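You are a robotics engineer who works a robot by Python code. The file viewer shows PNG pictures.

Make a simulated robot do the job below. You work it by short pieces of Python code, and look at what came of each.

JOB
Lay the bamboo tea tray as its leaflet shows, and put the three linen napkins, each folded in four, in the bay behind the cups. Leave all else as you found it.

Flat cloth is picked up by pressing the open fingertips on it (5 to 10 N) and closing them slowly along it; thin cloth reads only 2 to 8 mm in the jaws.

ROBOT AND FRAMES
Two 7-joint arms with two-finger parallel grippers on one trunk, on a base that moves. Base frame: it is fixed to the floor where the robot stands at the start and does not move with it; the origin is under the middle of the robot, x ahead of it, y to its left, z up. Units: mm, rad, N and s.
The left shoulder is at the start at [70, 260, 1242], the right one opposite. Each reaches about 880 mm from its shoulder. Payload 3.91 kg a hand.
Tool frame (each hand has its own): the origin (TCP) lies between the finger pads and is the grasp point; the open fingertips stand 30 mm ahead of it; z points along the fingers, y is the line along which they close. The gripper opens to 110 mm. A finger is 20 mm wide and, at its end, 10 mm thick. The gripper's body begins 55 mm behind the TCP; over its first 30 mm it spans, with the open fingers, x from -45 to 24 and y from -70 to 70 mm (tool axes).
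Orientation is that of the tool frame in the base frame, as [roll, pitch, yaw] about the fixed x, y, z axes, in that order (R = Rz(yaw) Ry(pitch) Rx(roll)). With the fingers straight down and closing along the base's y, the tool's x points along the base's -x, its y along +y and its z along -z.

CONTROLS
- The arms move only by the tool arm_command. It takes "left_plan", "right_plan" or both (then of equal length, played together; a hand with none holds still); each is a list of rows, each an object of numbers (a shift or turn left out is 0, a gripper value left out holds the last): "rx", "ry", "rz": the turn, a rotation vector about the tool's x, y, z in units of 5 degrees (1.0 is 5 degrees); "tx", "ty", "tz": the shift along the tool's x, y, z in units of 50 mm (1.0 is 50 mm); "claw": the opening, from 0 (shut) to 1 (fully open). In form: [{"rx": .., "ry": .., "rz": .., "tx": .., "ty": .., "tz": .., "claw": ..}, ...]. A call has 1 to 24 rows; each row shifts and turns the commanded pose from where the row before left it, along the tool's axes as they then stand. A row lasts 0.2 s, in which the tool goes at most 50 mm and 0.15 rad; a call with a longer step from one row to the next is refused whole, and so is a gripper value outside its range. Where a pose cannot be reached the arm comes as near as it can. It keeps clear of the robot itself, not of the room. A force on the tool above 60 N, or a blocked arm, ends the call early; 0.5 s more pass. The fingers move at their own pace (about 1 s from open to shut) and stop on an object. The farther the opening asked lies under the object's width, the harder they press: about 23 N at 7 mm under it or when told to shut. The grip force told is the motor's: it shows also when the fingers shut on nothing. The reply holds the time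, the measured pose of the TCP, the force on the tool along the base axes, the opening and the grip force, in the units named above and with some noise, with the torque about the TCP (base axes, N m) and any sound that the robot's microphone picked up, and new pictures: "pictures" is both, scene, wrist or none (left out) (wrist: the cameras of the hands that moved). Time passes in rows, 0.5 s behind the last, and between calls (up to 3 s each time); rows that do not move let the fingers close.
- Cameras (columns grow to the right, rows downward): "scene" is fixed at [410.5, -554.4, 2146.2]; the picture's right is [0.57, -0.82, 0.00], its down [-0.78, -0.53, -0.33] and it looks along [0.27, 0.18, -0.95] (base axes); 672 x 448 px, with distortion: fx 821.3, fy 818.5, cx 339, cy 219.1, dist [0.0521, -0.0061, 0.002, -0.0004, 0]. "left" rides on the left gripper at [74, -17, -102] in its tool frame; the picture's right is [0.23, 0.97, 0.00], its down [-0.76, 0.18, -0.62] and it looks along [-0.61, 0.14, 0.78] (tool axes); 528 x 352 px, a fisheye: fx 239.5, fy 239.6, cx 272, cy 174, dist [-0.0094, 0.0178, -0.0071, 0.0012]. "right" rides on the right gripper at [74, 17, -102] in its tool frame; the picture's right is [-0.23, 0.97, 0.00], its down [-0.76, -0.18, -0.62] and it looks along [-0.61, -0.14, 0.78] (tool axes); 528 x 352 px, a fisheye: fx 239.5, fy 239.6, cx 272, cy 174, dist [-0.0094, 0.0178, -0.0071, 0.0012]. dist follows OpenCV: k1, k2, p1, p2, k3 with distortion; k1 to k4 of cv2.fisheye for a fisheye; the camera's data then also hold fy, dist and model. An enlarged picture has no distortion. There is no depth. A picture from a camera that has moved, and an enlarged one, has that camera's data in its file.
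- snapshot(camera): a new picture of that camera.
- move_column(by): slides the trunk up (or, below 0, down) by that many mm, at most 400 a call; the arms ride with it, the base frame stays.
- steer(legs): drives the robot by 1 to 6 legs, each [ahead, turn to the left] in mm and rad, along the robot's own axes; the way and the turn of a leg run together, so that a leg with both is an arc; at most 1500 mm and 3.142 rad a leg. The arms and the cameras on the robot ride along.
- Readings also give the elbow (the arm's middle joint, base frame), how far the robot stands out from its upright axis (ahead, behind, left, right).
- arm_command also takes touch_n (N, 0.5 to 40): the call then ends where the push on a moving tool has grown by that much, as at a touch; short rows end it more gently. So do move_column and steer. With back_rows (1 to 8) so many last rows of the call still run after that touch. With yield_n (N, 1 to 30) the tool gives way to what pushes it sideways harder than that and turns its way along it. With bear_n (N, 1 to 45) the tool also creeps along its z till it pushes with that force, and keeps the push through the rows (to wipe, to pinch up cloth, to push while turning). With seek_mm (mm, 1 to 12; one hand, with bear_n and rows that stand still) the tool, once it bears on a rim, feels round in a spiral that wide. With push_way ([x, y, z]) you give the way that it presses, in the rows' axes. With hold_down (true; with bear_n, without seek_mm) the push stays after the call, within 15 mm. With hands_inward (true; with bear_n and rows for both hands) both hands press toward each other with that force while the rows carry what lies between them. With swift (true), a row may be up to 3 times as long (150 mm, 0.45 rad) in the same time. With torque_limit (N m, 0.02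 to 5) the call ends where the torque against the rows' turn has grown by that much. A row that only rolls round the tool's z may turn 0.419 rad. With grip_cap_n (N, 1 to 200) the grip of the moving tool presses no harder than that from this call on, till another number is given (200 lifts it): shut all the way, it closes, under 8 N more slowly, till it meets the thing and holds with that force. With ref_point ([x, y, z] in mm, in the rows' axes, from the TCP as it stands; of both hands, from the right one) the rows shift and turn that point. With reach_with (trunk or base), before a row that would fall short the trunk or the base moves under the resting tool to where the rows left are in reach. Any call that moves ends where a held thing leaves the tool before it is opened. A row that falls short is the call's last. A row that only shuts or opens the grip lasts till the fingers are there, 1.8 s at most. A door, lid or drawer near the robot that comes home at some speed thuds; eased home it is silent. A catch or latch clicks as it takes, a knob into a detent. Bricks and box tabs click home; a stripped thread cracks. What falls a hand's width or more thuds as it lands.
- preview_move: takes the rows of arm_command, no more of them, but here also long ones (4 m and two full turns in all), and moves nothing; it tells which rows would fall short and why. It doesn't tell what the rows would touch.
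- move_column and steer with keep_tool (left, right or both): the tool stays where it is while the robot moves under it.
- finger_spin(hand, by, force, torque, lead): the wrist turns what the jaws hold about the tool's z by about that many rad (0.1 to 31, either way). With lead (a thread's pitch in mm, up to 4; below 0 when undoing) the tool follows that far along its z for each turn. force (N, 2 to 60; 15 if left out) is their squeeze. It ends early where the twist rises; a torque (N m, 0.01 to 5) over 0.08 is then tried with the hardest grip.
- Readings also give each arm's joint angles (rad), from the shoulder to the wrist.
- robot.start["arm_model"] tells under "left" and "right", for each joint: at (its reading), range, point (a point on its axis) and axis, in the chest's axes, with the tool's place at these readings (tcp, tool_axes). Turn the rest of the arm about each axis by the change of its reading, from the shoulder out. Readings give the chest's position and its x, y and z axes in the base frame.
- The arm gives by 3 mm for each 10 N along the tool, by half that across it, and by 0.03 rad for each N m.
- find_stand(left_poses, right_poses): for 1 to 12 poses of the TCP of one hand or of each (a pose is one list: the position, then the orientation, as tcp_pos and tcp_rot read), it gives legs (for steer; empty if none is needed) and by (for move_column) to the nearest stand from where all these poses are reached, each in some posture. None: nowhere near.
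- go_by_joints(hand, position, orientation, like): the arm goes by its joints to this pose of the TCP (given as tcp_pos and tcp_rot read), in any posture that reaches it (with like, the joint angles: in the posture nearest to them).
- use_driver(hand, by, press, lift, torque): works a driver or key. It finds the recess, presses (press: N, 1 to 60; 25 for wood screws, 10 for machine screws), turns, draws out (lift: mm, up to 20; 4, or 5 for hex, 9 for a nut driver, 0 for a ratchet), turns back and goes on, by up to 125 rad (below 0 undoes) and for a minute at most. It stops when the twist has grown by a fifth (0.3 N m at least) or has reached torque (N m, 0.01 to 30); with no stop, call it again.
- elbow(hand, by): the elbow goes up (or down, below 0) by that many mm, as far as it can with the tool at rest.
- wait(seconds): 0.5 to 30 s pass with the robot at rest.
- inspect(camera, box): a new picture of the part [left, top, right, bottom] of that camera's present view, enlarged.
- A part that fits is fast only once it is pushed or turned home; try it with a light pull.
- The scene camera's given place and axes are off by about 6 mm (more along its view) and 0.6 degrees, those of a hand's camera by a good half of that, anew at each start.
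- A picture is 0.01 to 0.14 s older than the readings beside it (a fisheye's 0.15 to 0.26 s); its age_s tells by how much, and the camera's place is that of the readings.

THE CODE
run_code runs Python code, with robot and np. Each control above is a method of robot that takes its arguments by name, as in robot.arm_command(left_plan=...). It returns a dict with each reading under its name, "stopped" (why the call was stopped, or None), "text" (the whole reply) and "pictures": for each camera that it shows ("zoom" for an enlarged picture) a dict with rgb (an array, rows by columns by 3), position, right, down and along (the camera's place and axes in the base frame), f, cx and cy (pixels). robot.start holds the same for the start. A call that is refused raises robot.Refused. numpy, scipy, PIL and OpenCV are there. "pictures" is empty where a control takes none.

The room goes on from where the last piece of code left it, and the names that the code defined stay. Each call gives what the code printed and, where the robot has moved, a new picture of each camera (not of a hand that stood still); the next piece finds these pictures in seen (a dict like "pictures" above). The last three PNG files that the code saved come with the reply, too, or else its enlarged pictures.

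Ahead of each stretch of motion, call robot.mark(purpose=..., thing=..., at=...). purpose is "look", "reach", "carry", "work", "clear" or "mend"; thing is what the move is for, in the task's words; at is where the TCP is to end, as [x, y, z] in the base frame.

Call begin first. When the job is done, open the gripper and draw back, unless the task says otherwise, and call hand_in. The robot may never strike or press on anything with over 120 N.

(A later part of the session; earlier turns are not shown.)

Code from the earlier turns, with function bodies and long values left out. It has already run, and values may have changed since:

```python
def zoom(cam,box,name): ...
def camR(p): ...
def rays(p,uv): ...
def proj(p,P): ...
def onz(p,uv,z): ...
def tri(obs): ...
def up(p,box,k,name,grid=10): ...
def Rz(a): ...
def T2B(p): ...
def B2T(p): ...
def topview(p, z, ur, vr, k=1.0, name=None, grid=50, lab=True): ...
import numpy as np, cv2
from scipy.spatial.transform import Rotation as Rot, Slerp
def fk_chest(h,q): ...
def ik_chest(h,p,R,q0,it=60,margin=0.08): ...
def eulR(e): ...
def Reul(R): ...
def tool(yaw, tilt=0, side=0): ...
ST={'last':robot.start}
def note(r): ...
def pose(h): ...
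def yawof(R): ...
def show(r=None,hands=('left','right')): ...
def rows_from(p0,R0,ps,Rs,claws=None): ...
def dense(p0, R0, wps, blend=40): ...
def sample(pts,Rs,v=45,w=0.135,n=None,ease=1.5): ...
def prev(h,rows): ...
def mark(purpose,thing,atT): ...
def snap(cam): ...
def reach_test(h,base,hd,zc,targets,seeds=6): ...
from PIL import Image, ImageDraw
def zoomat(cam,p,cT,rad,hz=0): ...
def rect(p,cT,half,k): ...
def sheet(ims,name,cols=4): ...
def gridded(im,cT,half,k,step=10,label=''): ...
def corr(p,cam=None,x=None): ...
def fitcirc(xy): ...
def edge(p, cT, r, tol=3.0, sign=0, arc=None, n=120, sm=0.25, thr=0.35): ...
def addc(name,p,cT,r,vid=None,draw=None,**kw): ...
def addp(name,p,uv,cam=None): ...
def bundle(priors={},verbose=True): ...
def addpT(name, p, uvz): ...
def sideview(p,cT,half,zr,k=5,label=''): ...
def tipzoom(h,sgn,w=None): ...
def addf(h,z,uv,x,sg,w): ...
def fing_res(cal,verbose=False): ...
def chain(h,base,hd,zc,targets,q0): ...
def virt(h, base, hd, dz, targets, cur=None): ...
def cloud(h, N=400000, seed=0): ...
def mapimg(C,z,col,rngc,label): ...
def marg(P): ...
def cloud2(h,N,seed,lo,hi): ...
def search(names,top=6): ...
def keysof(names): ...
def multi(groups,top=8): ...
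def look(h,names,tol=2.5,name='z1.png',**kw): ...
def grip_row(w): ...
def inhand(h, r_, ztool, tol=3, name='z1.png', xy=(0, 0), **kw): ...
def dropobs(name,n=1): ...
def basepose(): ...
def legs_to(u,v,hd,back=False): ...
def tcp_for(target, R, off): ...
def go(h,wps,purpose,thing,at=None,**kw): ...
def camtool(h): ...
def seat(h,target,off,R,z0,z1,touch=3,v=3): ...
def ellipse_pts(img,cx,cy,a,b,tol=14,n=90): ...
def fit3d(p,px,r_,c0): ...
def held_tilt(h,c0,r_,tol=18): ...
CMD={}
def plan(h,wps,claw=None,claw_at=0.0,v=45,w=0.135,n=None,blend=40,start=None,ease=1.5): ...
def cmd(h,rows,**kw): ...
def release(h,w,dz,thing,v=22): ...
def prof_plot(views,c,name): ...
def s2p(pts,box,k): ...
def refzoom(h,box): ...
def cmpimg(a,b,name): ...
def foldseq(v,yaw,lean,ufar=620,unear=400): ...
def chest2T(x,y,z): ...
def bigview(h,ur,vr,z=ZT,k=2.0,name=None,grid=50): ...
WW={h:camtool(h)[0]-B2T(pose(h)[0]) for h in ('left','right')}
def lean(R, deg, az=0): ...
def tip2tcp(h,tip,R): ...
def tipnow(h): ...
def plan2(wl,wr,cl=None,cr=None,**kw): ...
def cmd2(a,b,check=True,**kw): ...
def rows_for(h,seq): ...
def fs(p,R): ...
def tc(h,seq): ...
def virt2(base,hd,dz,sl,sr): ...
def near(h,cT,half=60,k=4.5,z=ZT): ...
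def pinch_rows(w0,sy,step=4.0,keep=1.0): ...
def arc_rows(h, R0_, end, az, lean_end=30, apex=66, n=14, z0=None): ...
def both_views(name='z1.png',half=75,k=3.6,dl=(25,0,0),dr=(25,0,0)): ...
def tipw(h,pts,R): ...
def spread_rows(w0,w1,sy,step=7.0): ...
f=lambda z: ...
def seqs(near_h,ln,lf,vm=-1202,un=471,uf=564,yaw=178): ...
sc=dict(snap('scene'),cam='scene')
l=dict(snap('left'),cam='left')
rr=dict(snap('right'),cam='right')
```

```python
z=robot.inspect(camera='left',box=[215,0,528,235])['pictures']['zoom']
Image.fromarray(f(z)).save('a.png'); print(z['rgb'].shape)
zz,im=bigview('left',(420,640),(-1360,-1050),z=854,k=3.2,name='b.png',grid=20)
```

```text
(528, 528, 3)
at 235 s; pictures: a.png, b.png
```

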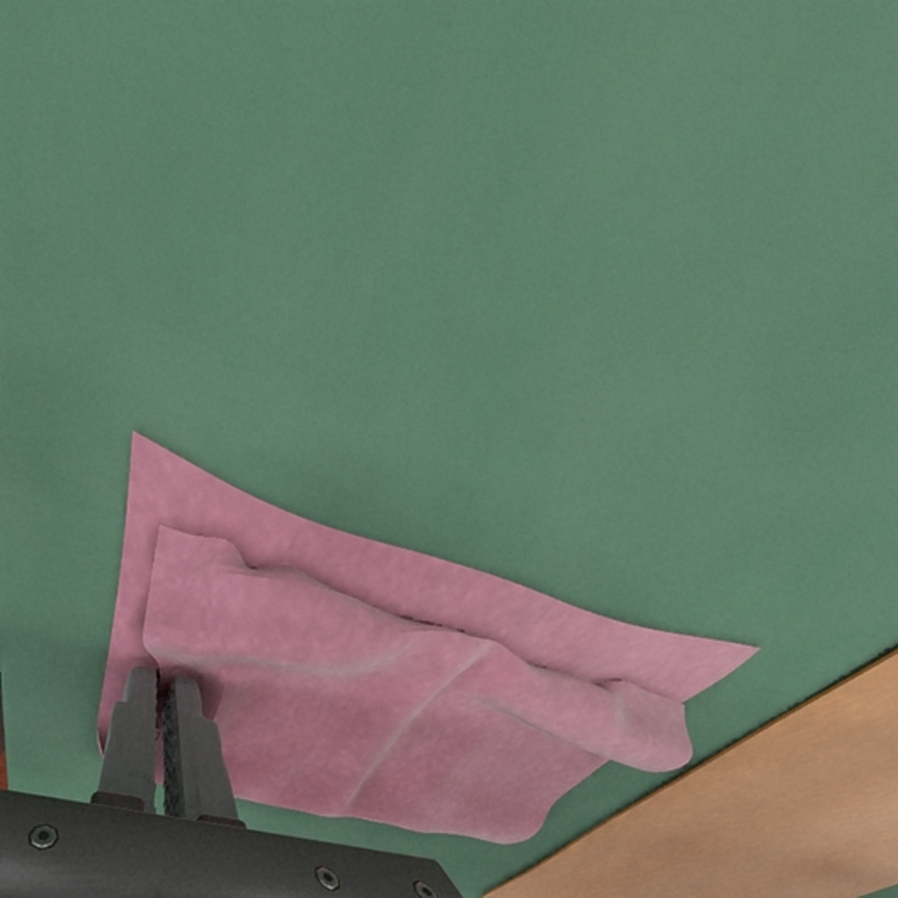

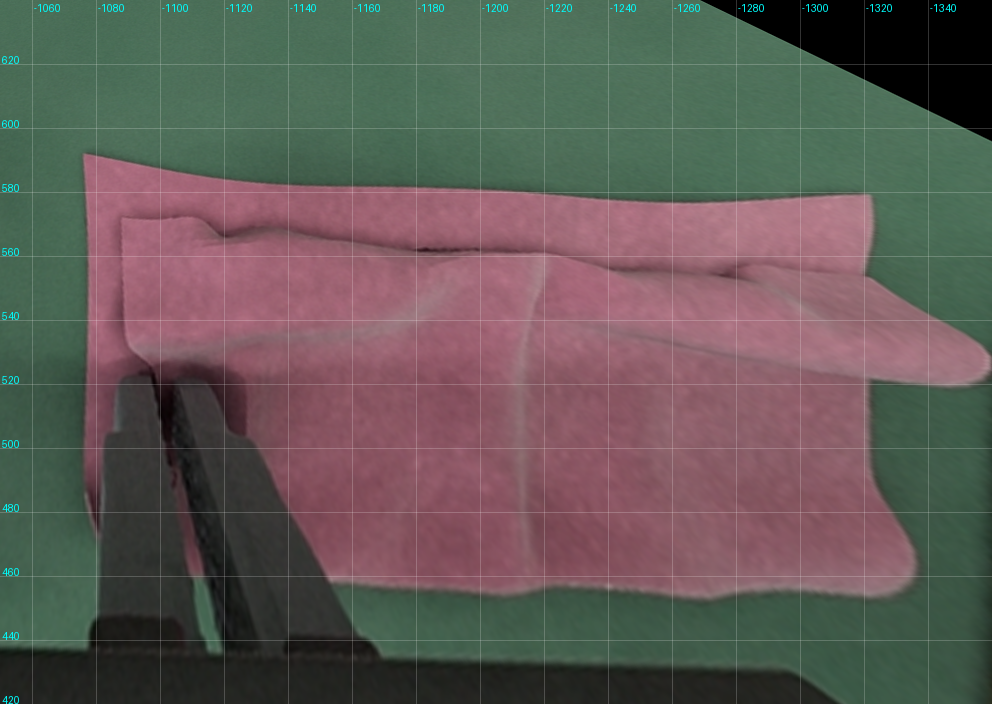

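```python
mark('clear','pink napkin',(511,-1086,883))
rows=spread_rows(6,34,-1)+[{}]
r=cmd('left',rows); show(r,['left'])
Rn=lean(tool(178),20,-2); Rf=lean(tool(178),-12,-2)
tl=tipnow('left'); print(tl)
wl=[(tip2tcp('left',tl+[0,0,42],tool(178)),tool(178),15),(tip2tcp('left',(566,-1135,905),Rf),Rf),(tip2tcp('left',(565,-1202,884),Rf),Rf)]
wr=[(tip2tcp('right',(468,-1330,925),Rn),Rn),(tip2tcp('right',(469,-1202,888),Rn),Rn)]
a,b=plan2(wl,wr,cl=48,cr=48,claw_at=0.35)
print(len(a)); print(robot.preview_move(left_plan=a,right_plan=b)['text'])
```

```text
t 236.3 stopped: None
left T [  512.1 -1090.1   882.4] yaw 178.1 z [-0.0, -0.004, -1.0] F [-0.4 -2.8  4.8] M [-0.15  0.01 -0.01] w 35.0 g 1.6 q [ 1.53  0.3  -2.19  1.52 -0.94  0.   -0.54] elb [ 394. -940. 1286.]
  | left joints allow a turn about the tool's z of: [2.618, -3.665]
[  513.07 -1090.68   852.55]
17
every row is in reach
at 236 s; pictures: scene, left
```

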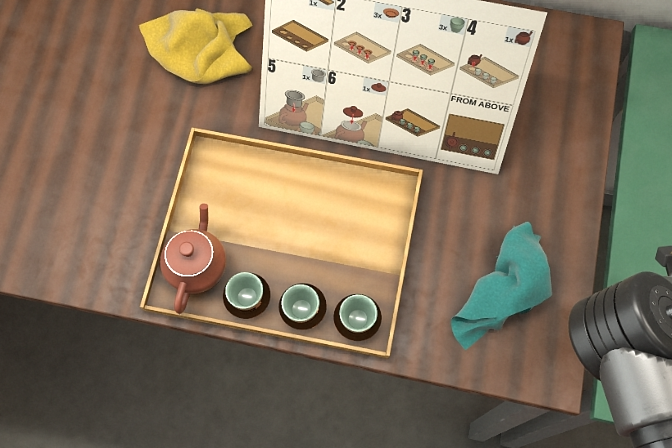

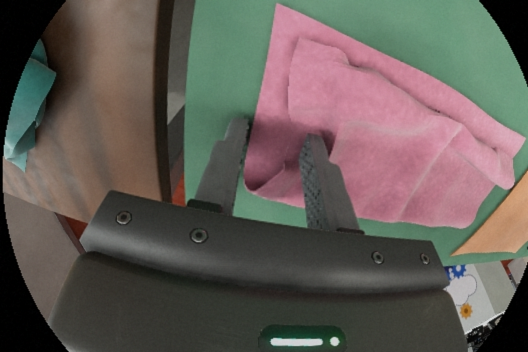

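```python
z=robot.inspect(camera='left',box=[235,20,405,220])['pictures']['zoom']
Image.fromarray(f(z)).save('a.png'); print(z['rgb'].shape)
zz,im=bigview('left',(420,640),(-1360,-1050),z=854,k=3.2,name='b.png',grid=20)
```

```text
(528, 528, 3)
at 236 s; pictures: a.png, b.png
```

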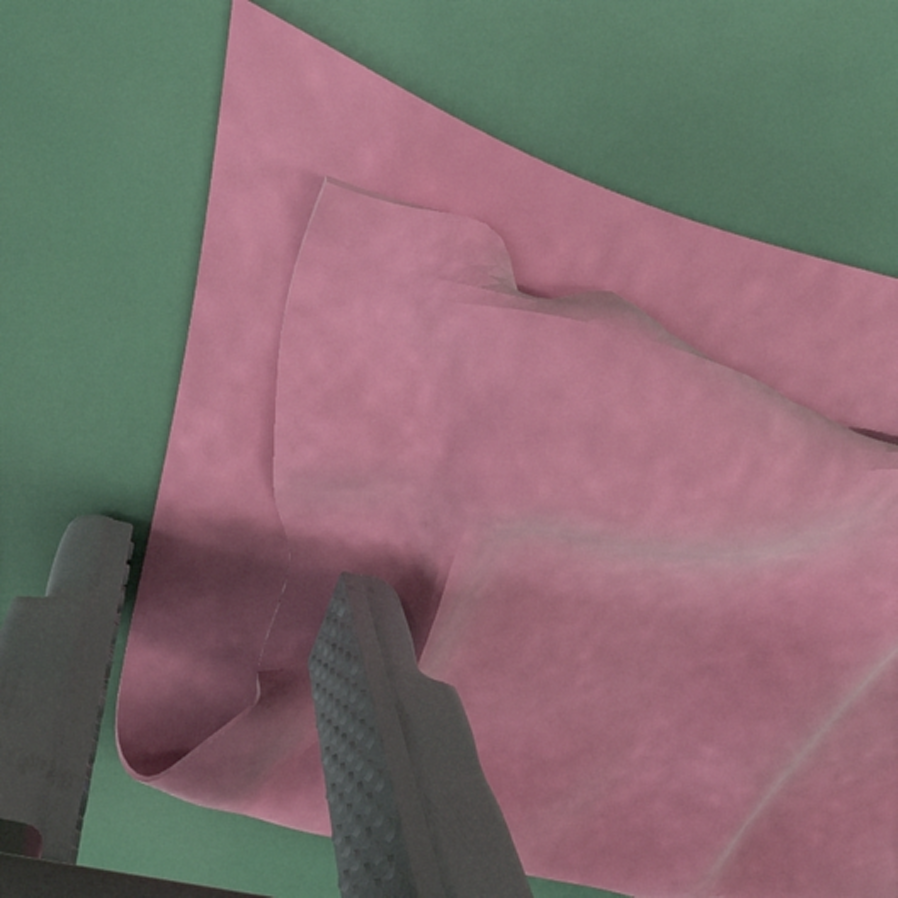

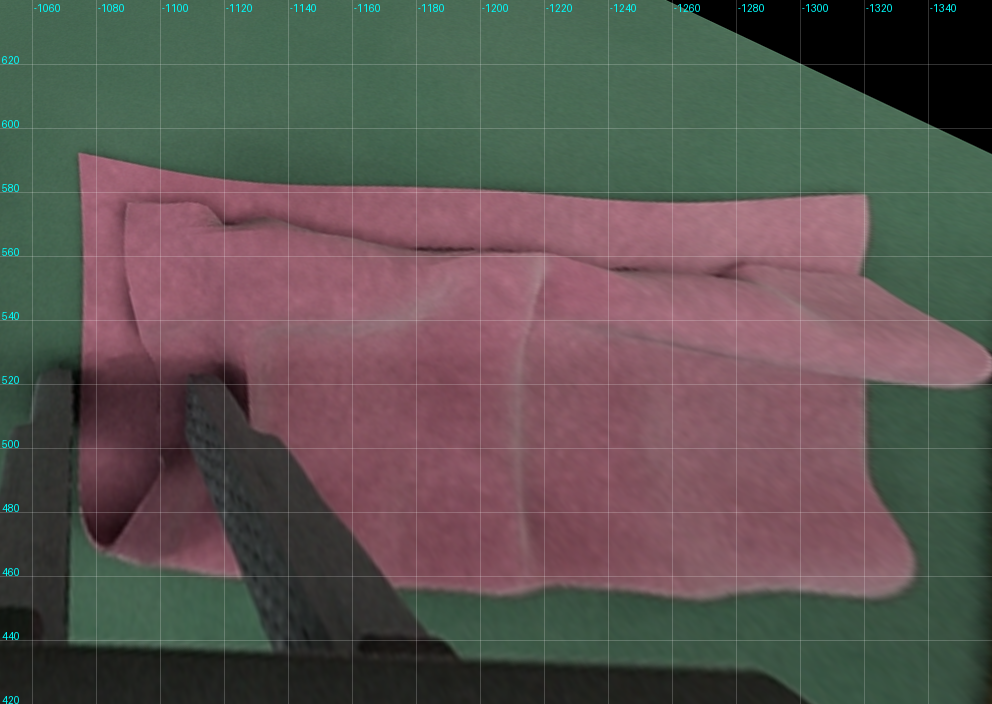

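```python
mark('work','pink napkin',(512,-1070,882))
r=cmd('left',[dict(ty=-0.1)]*4+[{}]); show(r,['left'])
zz,im=bigview('left',(420,640),(-1360,-1040),z=854,k=3.0,name='b.png',grid=20)
```

```text
t 237.6 stopped: None
left T [  512.7 -1069.1   882.7] yaw 178.2 z [-0.0, -0.006, -1.0] F [ 0.3 -2.5  4.6] M [-0.14  0.02 -0.01] w 35.0 g 0.7 q [ 1.52  0.36 -2.14  1.51 -0.98 -0.01 -0.61] elb [ 385. -921. 1279.]
  | left joints allow a turn about the tool's z of: [2.618, -3.84]
at 238 s; pictures: scene, left, b.png
```

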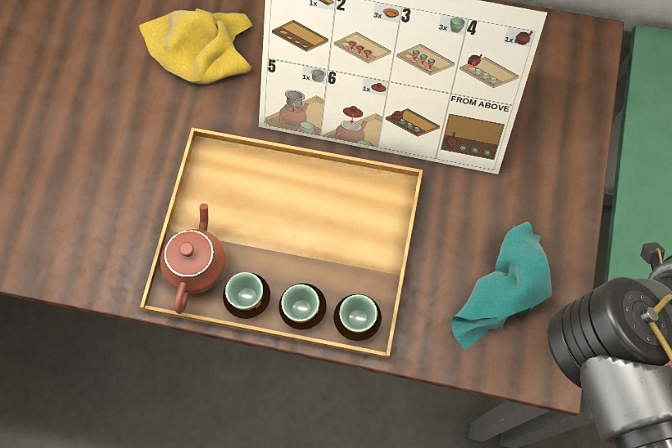

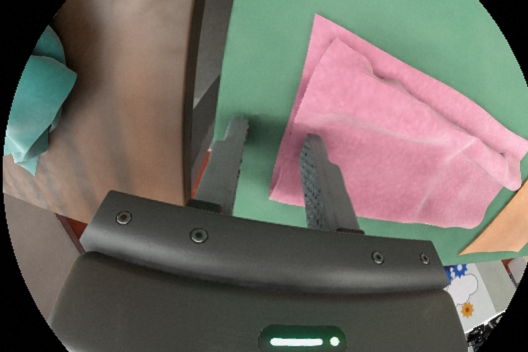

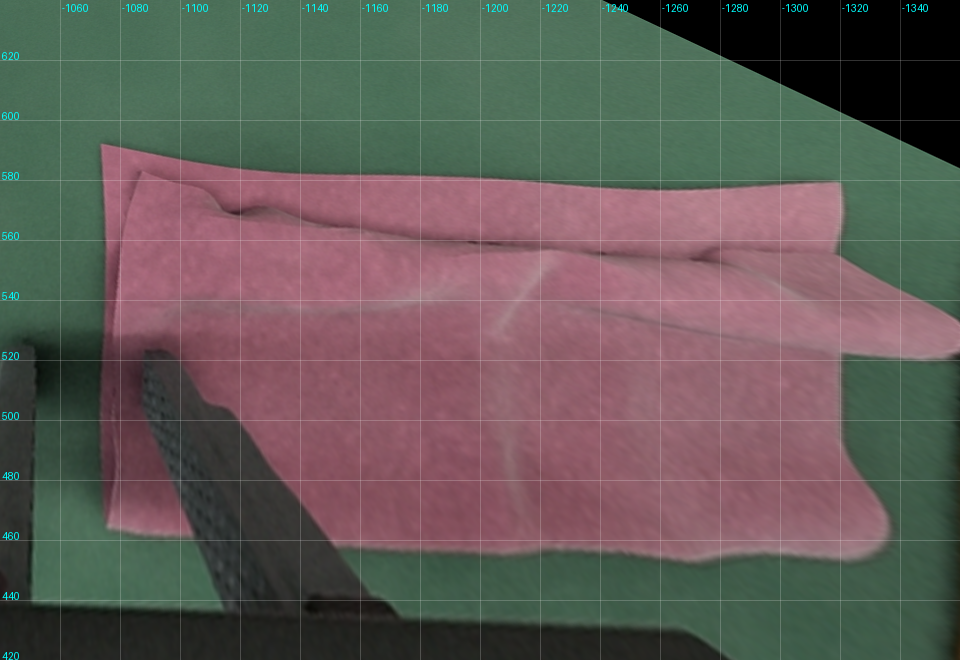

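```python
Rn=lean(tool(178),20,-2); Rf=lean(tool(178),-12,-2)
tl=tipnow('left'); print(tl)
wl=[(tip2tcp('left',tl+[0,0,45],tool(178)),tool(178),18),(tip2tcp('left',(566,-1140,903),Rf),Rf),(tip2tcp('left',(565,-1200,882),Rf),Rf)]
wr=[(tip2tcp('right',(468,-1320,925),Rn),Rn),(tip2tcp('right',(469,-1200,885),Rn),Rn)]
a,b=plan2(wl,wr,cl=48,cr=48,claw_at=0.35)
mark('reach','pink napkin',wl[-1][0])
r=cmd2(a+[{}],b+[{}])
print(tipnow('left'),tipnow('right'))
zl_,i1=near('left',(540,-1200),80,3.4); zr_,i2=near('right',(500,-1200),80,3.4); sheet([zl_['rgb'],zr_['rgb'],i1,i2],'z1.png',2)
```

```text
[  513.65 -1069.75   852.85]
t 241.4 stopped: None
left T [  569.9 -1198.6   908.3] yaw 177.9 z [-0.206, 0.009, -0.978] F [ 0.   0.5 -0.3] M [-0.09  0.    0.01] w 48.5 g 0.1 q [ 1.49 -0.14 -2.2   0.84 -1.18  0.5  -0.73] elb [  422. -1105.  1268.]
right T [  458.8 -1199.4   911.8] yaw 178.0 z [0.34, -0.011, -0.94] F [ 0.7  0.  -0.3] M [-0.    0.07  0.  ] w 47.5 g 0.0 q [ 1.51 -0.37 -2.1   1.44 -1.22 -0.3   0.47] elb [  440. -1385.  1280.]
  | left joints allow a turn about the tool's z of: [2.618, -0.873]
  | right joints allow a turn about the tool's z of: [2.618, -3.491]
[  564.75 -1198.81   879.1 ] [  469.05 -1198.98   884.59]
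at 241 s; pictures: scene, right, left, z1.png
```

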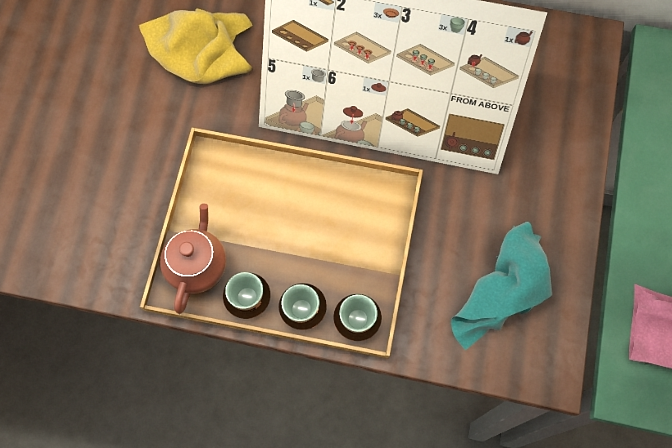

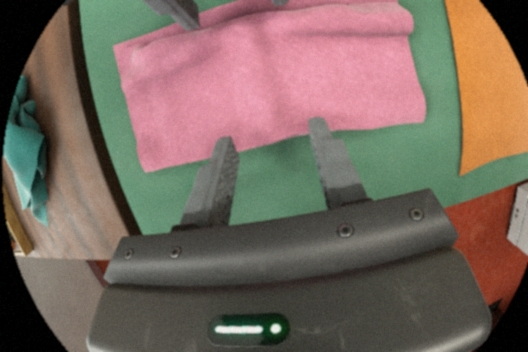

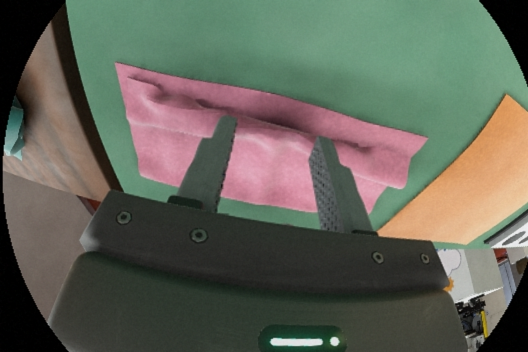

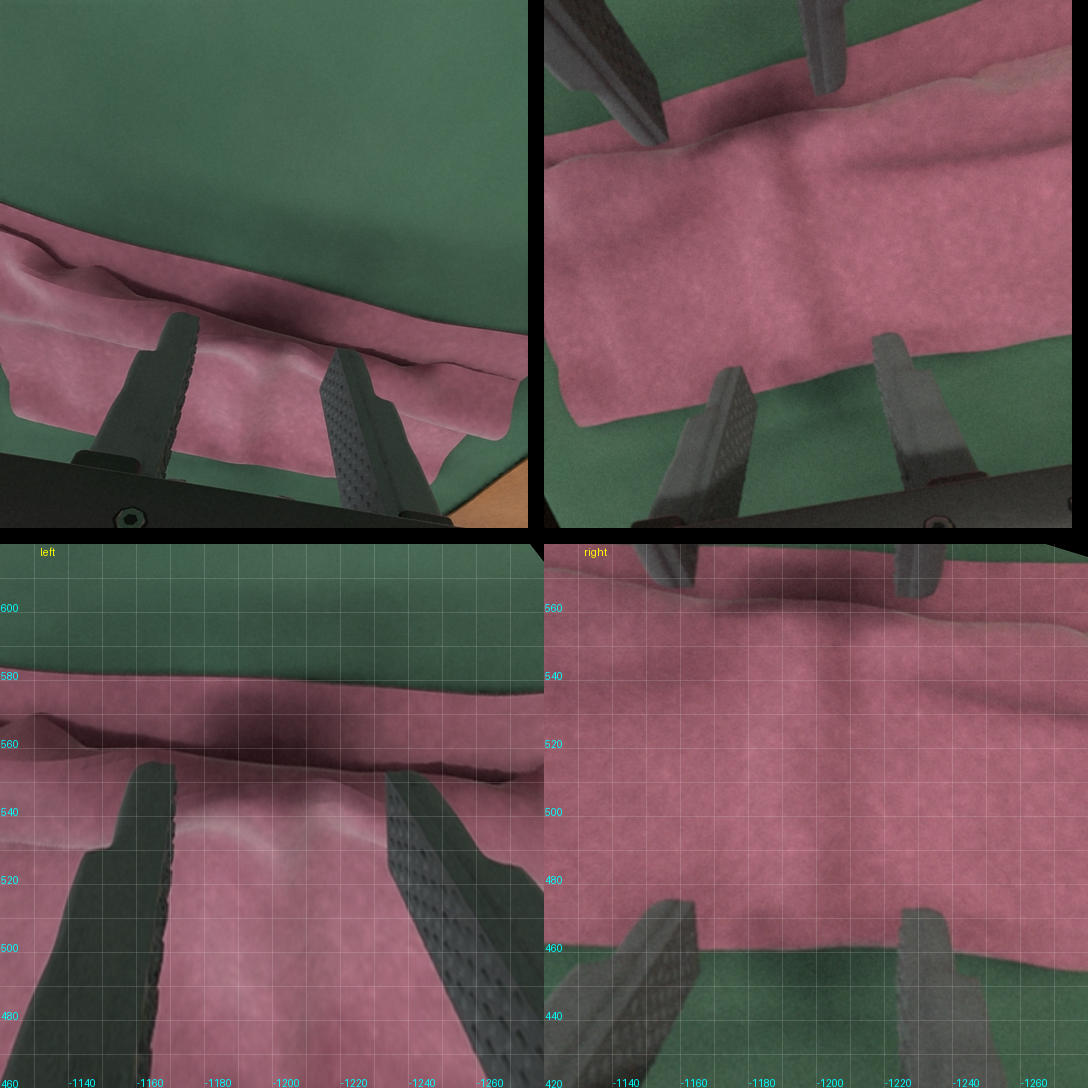

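```python
wl=[(tip2tcp('left',(564.5,-1199.5,856),Rf),Rf)]
wr=[(tip2tcp('right',(476,-1199.5,858.5),Rn),Rn)]
a,b=plan2(wl,wr,v=12)
mark('reach','pink napkin',wl[-1][0])
r=cmd2(a,b)
print(tipnow('left'),tipnow('right'))
mark('work','pink napkin',wl[-1][0])
rows=[{}]*4+pinch_rows(48,0)
r=cmd2(rows,rows,check=False,bear_n=8)
print(tipnow('left'),tipnow('right'))
zl_,i1=near('left',(545,-1200),70,3.8); zr_,i2=near('right',(500,-1200),70,3.8); sheet([zl_['rgb'],zr_['rgb'],i1,i2],'z1.png',2)
```

```text
t 243.3 stopped: None
left T [  570.1 -1199.    884.8] yaw 177.8 z [-0.209, 0.013, -0.978] F [-0.1  0.5 -0.1] M [-0.07 -0.02  0.01] w 48.3 g 0.2 q [ 1.44 -0.18 -2.26  0.74 -1.16  0.53 -0.76] elb [  418. -1119.  1248.]
right T [  465.9 -1200.6   885.6] yaw 178.0 z [0.342, -0.012, -0.94] F [ 0.7 -0.1 -0.2] M [ 0.02  0.09 -0.01] w 47.5 g 0.0 q [ 1.43 -0.35 -2.09  1.35 -1.21 -0.36  0.39] elb [  440. -1391.  1251.]
  | left joints allow a turn about the tool's z of: [2.443, -0.698]
  | right joints allow a turn about the tool's z of: [2.793, -3.491]
[  564.82 -1199.08   855.62] [  476.24 -1200.13   858.41]
t 249.1 stopped: None
left T [  567.9 -1199.1   883. ] yaw 178.1 z [-0.209, 0.009, -0.978] F [-0.9  0.6  7.6] M [-0.06  0.01  0.02] w 2.5 g 22.8 q [ 1.44 -0.18 -2.25  0.74 -1.15  0.52 -0.76] elb [  417. -1118.  1247.]
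right T [  468.8 -1199.5   883. ] yaw 177.9 z [0.347, -0.003, -0.938] F [ 2.6  3.8 11.9] M [ 0.17 -0.06 -0.01] w 3.5 g 23.3 q [ 1.42 -0.35 -2.1   1.34 -1.2  -0.37  0.37] elb [  440. -1392.  1248.]
  | left joints allow a turn about the tool's z of: [2.443, -0.698]
  | right joints allow a turn about the tool's z of: [2.793, -3.316]
[  562.63 -1199.25   853.82] [  479.25 -1198.82   855.86]
at 249 s; pictures: scene, right, left, z1.png
```

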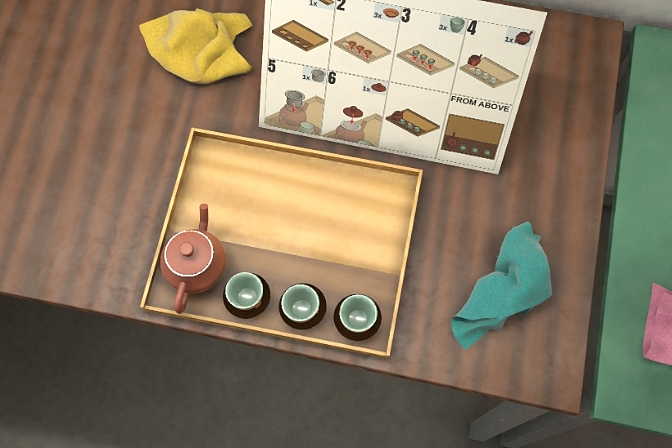

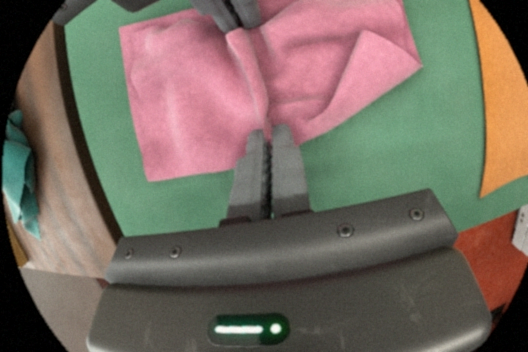

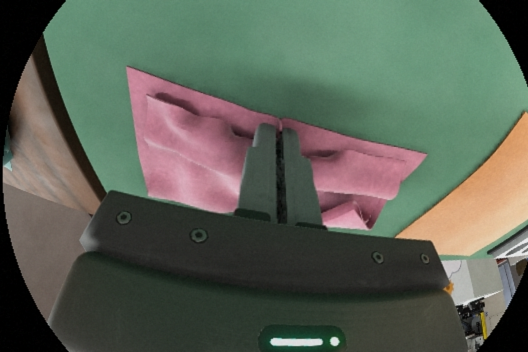

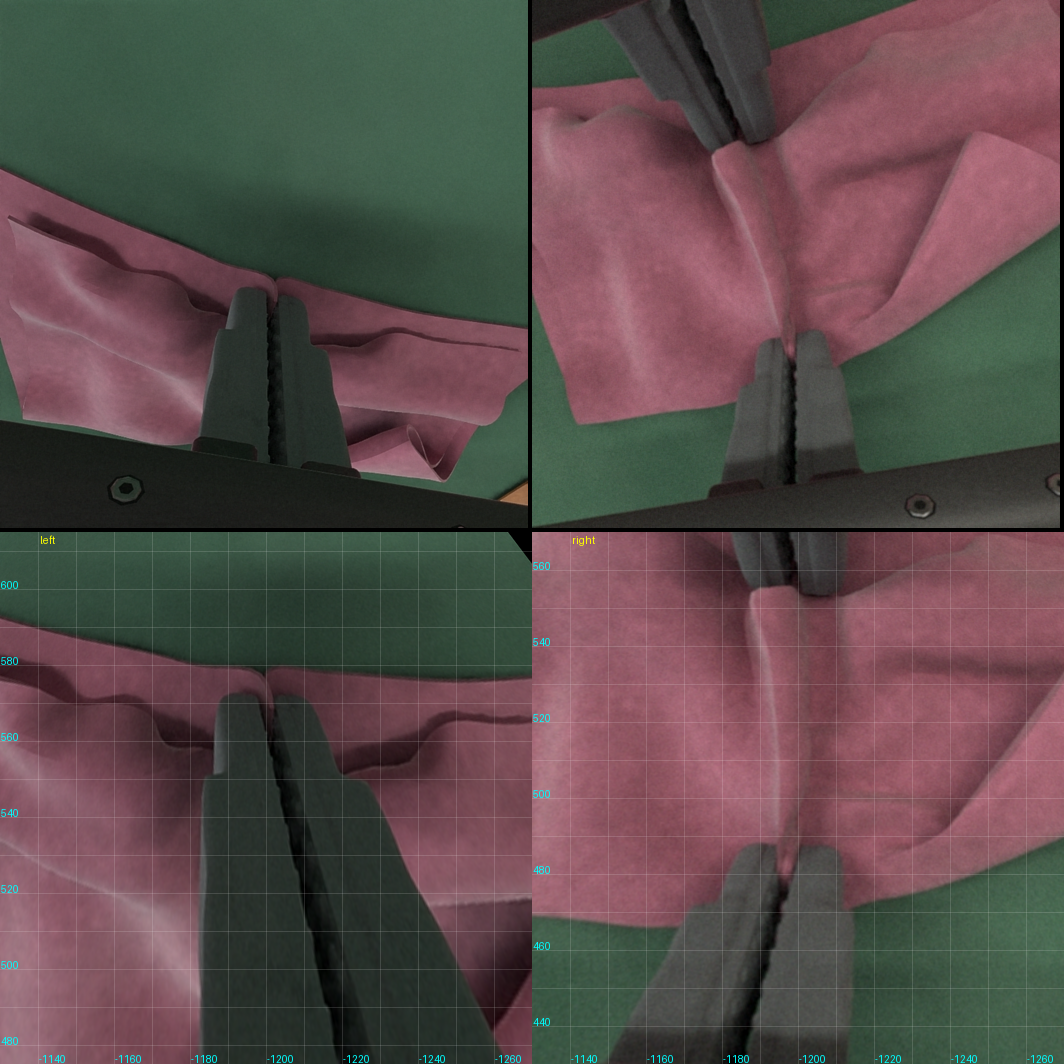

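```python
wl=[(tip2tcp('left',(565.5,-1199.3,995),Rf),Rf)]
wr=[(tip2tcp('right',(477,-1199.3,997),Rn),Rn)]
a,b=plan2(wl,wr,v=16)
mark('work','pink napkin',wl[-1][0])
r=cmd2(a+[{},{}],b+[{},{}])
print(tipnow('left'),tipnow('right'))
zl_=robot.inspect(camera='left',box=[180,50,380,250])['pictures']['zoom']; zr_=robot.inspect(camera='right',box=[165,0,375,210])['pictures']['zoom']
Image.fromarray(np.hstack([f(zl_),f(zr_)])).save('z1.png')
```

```text
t 252.1 stopped: None
left T [  570.3 -1199.6  1019.9] yaw 177.9 z [-0.207, 0.011, -0.978] F [-2.1  0.4 -0.9] M [-0.04  0.03 -0.01] w 2.3 g 23.0 q [ 1.72 -0.08 -2.13  1.06 -1.27  0.58 -0.65] elb [  423. -1083.  1356.]
right T [  467.1 -1200.4  1019.3] yaw 177.9 z [0.342, -0.01, -0.94] F [2.5 0.  0.2] M [ 0.    0.   -0.02] w 2.7 g 23.3 q [ 1.76 -0.33 -1.97  1.6  -1.28 -0.13  0.56] elb [  445. -1397.  1371.]
  | left joints allow a turn about the tool's z of: [2.618, -3.665]
  | right joints allow a turn about the tool's z of: [2.443, -1.396]
[  565.09 -1199.68   990.7 ] [  477.4  -1199.9    992.11]
at 252 s; pictures: scene, right, left, z1.png
```

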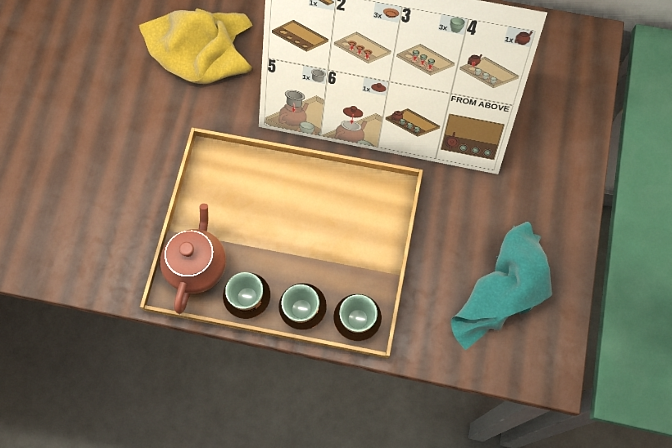

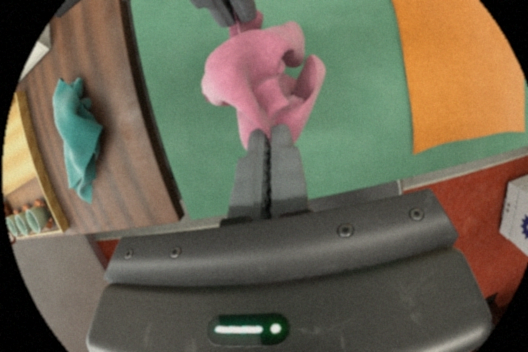

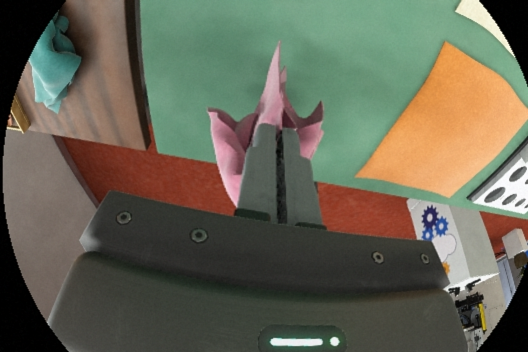

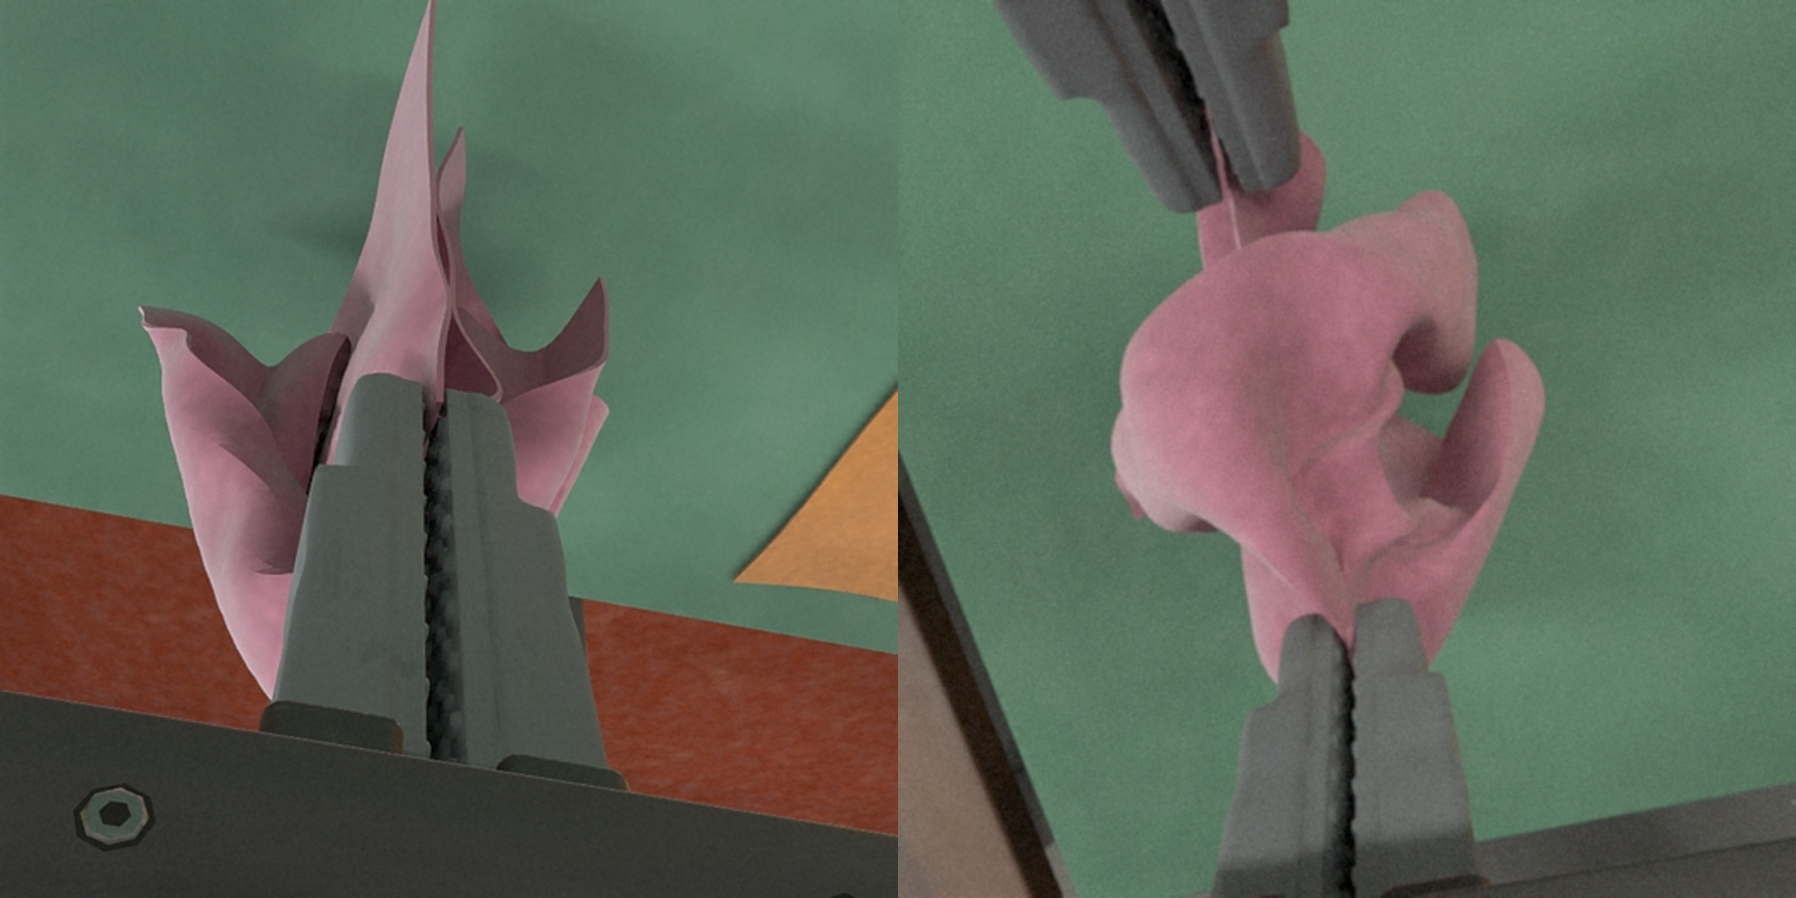

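```python
zl_=dict(robot.inspect(camera='left',box=[195,30,345,215])['pictures']['zoom'],cam='left'); zr_=dict(robot.inspect(camera='right',box=[185,0,345,165])['pictures']['zoom'],cam='right')
def g2(z,k=2): return cv2.resize((255*(z['rgb']/255.)**0.7).astype(np.uint8),None,fx=k,fy=k,interpolation=cv2.INTER_CUBIC)
Image.fromarray(g2(zl_)).save('a.png'); Image.fromarray(g2(zr_)).save('b.png')
print(zl_['rgb'].shape,zr_['rgb'].shape)
for z in (zl_,zr_):
    c=corr(z); print(B2T(c['position']),B2T(c['along']),c['f'])
import inspect as _ins
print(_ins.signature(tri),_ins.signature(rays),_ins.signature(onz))
```

```text
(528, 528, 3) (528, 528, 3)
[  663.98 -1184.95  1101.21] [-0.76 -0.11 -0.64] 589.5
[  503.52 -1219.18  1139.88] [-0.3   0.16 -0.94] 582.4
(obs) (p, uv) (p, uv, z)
at 253 s; pictures: a.png, b.png
```

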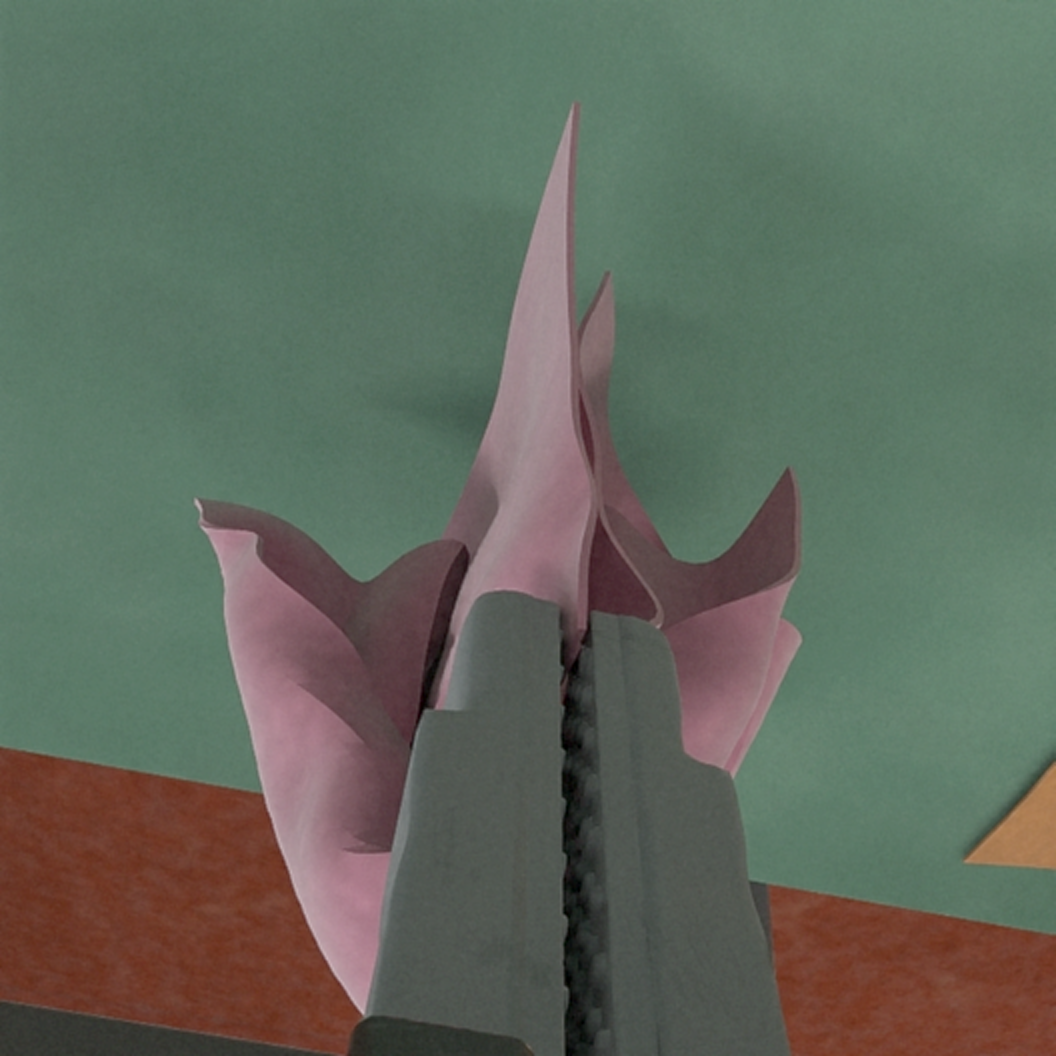

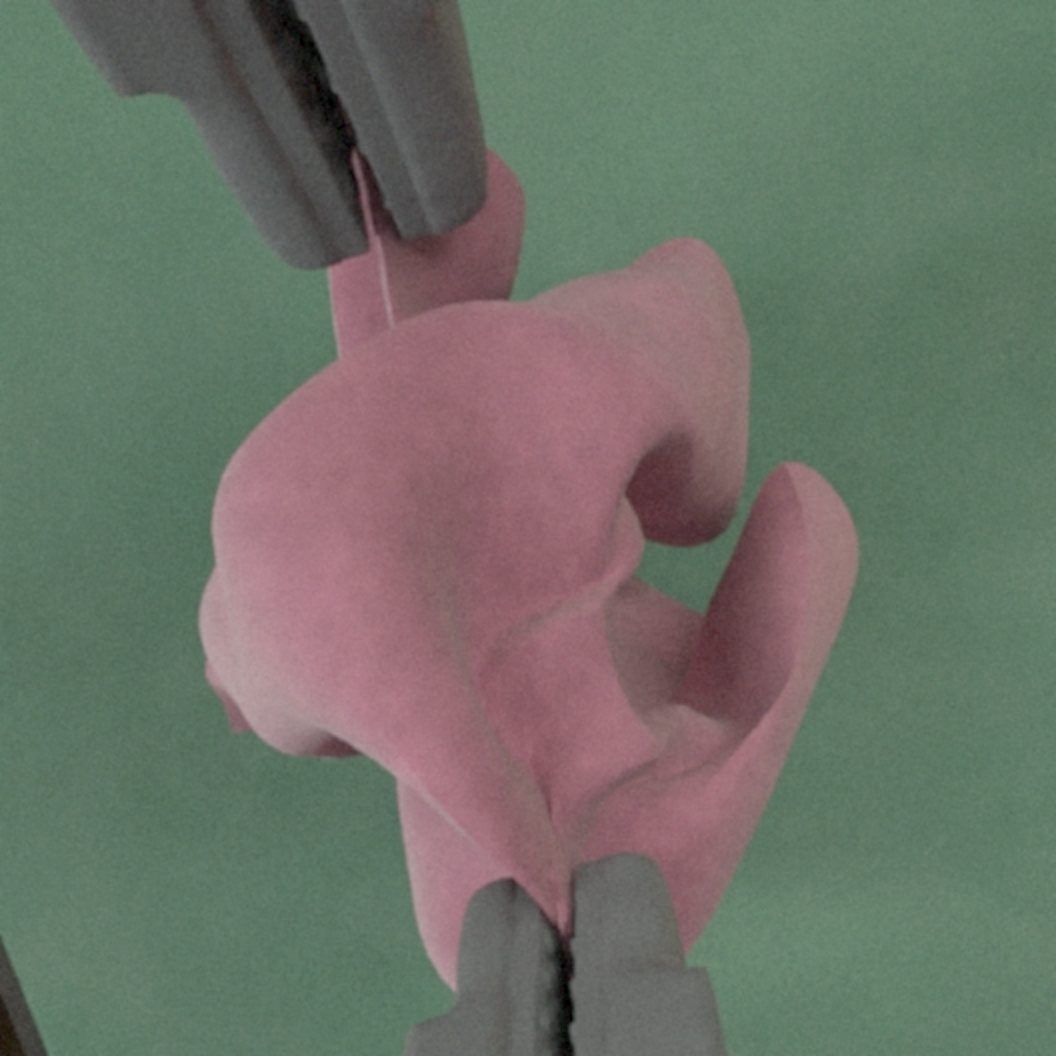

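```python
L0_=tipnow('left'); R0_=tipnow('right')
path=[(8,-20,968),(-28,88,872),(-62,120,866)]
wl=[(tip2tcp('left',(L0_[0]+d[0],-1199.5+d[1],d[2]),Rf),Rf,15) for d in path]
wr=[(tip2tcp('right',(R0_[0]+1.5+d[0],-1199.5+d[1],d[2]+2),Rn),Rn,15) for d in path]
a,b=plan2(wl,wr,v=14)
print(len(a))
mark('mend','pink napkin',wl[-1][0])
r=cmd2(a+[{}],b+[{}])
print(tipnow('left'),tipnow('right'))
robot.wait(0.5) if False else None
zl_,i1=near('left',(460,-1135),95,2.8); zr_,i2=near('right',(460,-1135),95,2.8); sheet([zl_['rgb'],zr_['rgb'],i1,i2],'z1.png',2)
```

```text
18
NOT MOVED right hand would fall short: row 10, 11, 12, 13, 14, 15, 16, 17 (row 10: joint 2, 5 at its end (1 is at the shoulder); short by 8.0 mm and 0.0 rad; no clear posture reaches the last pose from here; it does with the tool turned by [0.454, 0.175, 0.175] rad about the base axes; with reach_with the robot looks for a place from which the rows are in reach)
Traceback (most recent call last):
  File "code122", line 9, in <module>
    r=cmd2(a+[{}],b+[{}])
  File "code90", line 17, in cmd2
    if 'every row' not in t: print('NOT MOVED',t); raise RuntimeError('reach')
                                                   ^^^^^^^^^^^^^^^^^^^^^^^^^^^
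RuntimeError: reach
at 253 s; pictures: scene
```

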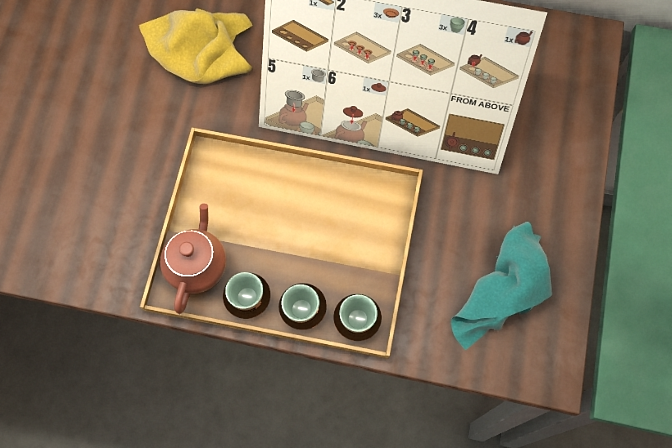

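```python
def pairpath(path,sep,RLh,RRh,dzr=2.0,blend=15):
    # path: (u,v,z,ang[,leanDeg,leanAz]) of the middle between the two tips; left tip at +sep/2 along Rz(ang) u
    wl=[];wr=[]
    for p in path:
        Q=Rz(np.radians(p[3])); c=np.array(p[:3],float); e=Q@np.array([sep/2,0,0.])
        A=Q@RLh;B=Q@RRh
        if len(p)>4: A=lean(A,p[4],p[5]);B=lean(B,p[4],p[5])
        wl.append((tip2tcp('left',c+e,A),A,blend)); wr.append((tip2tcp('right',c-e+[0,0,dzr],B),B,blend))
    return wl,wr
def pairrows(path,sep,RLh,RRh,dzr=2.0,cl=None,cr=None):
    # one row per path entry
    wl,wr=pairpath(path,sep,RLh,RRh,dzr); out=[]
    for h,w in (('left',wl),('right',wr)):
        p0,R0=pose(h)
        if h in CMD and Rot.from_matrix(CMD[h].T@R0).magnitude()<0.012: R0=Slerp([0,1],Rot.from_matrix([CMD[h],R0]))(0.25).as_matrix()
        out.append(rows_from(p0,R0,[T2B(x[0]) for x in w],[x[1] for x in w])); ST['plannedR',h]=w[-1][1]
    return out
def ease(n,a=0.6):
    t=np.linspace(0,1,n+1)[1:]; return (1-a)*t+a*(1-np.cos(np.pi*t))/2
c0=(tipnow('left')+tipnow('right'))/2; c0[2]=991; print(c0)
c1=np.array([592,-1160,985.])
path=[tuple(c0+(c1-c0)*x)+(90*x,) for x in ease(15,0.3)]
a,b=pairrows(path,87,Rf,Rn)
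print(robot.preview_move(left_plan=a,right_plan=b)['text'])
P2=[(588,-1161,968,90),(540,-1180,918,90),(495,-1200,872,90),(465,-1245,866,90)]
a2,b2=pairrows(path+P2,87,Rf,Rn)
print(robot.preview_move(left_plan=a2,right_plan=b2)['text'])
```

```text
[  521.25 -1199.79   991.  ]
every row is in reach
every row is in reach
at 253 s; pictures: scene
```

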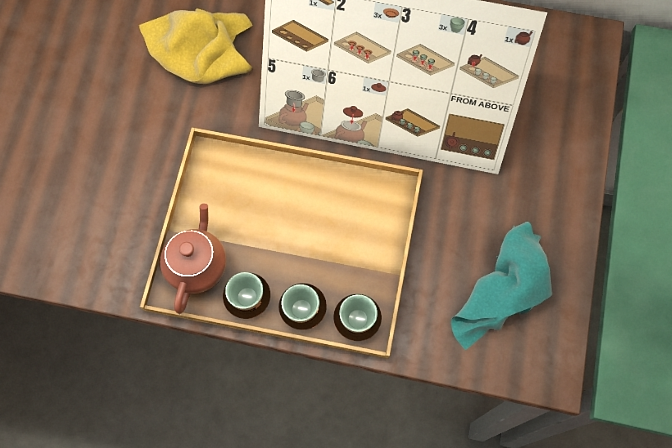

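```python
a,b=pairrows(path,87,Rf,Rn)
mark('mend','pink napkin',tip2tcp('left',(592,-1116,985),tool(268)))
r=cmd2(a+[{}],b+[{}])
print(tipnow('left'),tipnow('right'))
zl_=dict(robot.inspect(camera='left',box=[180,30,365,215])['pictures']['zoom'],cam='left'); zr_=dict(robot.inspect(camera='right',box=[175,0,355,180])['pictures']['zoom'],cam='right')
Image.fromarray(np.hstack([f(zl_),f(zr_)])).save('z1.png')
```

```text
t 256.2 stopped: None
left T [  591.7 -1110.   1014.8] yaw -92.0 z [-0.009, -0.208, -0.978] F [ 0.5 -1.  -0.7] M [ 0.    0.05 -0.04] w 2.3 g 23.3 q [ 1.6   0.33 -1.79  1.26 -1.24  0.24  0.76] elb [ 393. -934. 1318.]
right T [  591.1 -1214.2  1013.9] yaw -92.3 z [0.011, 0.339, -0.941] F [0.5 0.6 0.6] M [ 0.02  0.06 -0.03] w 2.7 g 23.4 q [ 1.77 -0.04 -2.21  1.32 -0.61  0.32 -1.41] elb [  490. -1498.  1372.]
  | left joints allow a turn about the tool's z of: [4.189, -2.269]
  | right joints allow a turn about the tool's z of: [4.887, -1.745]
[  592.47 -1116.7    985.61] [  591.49 -1203.23   986.68]
at 256 s; pictures: scene, right, left, z1.png
```

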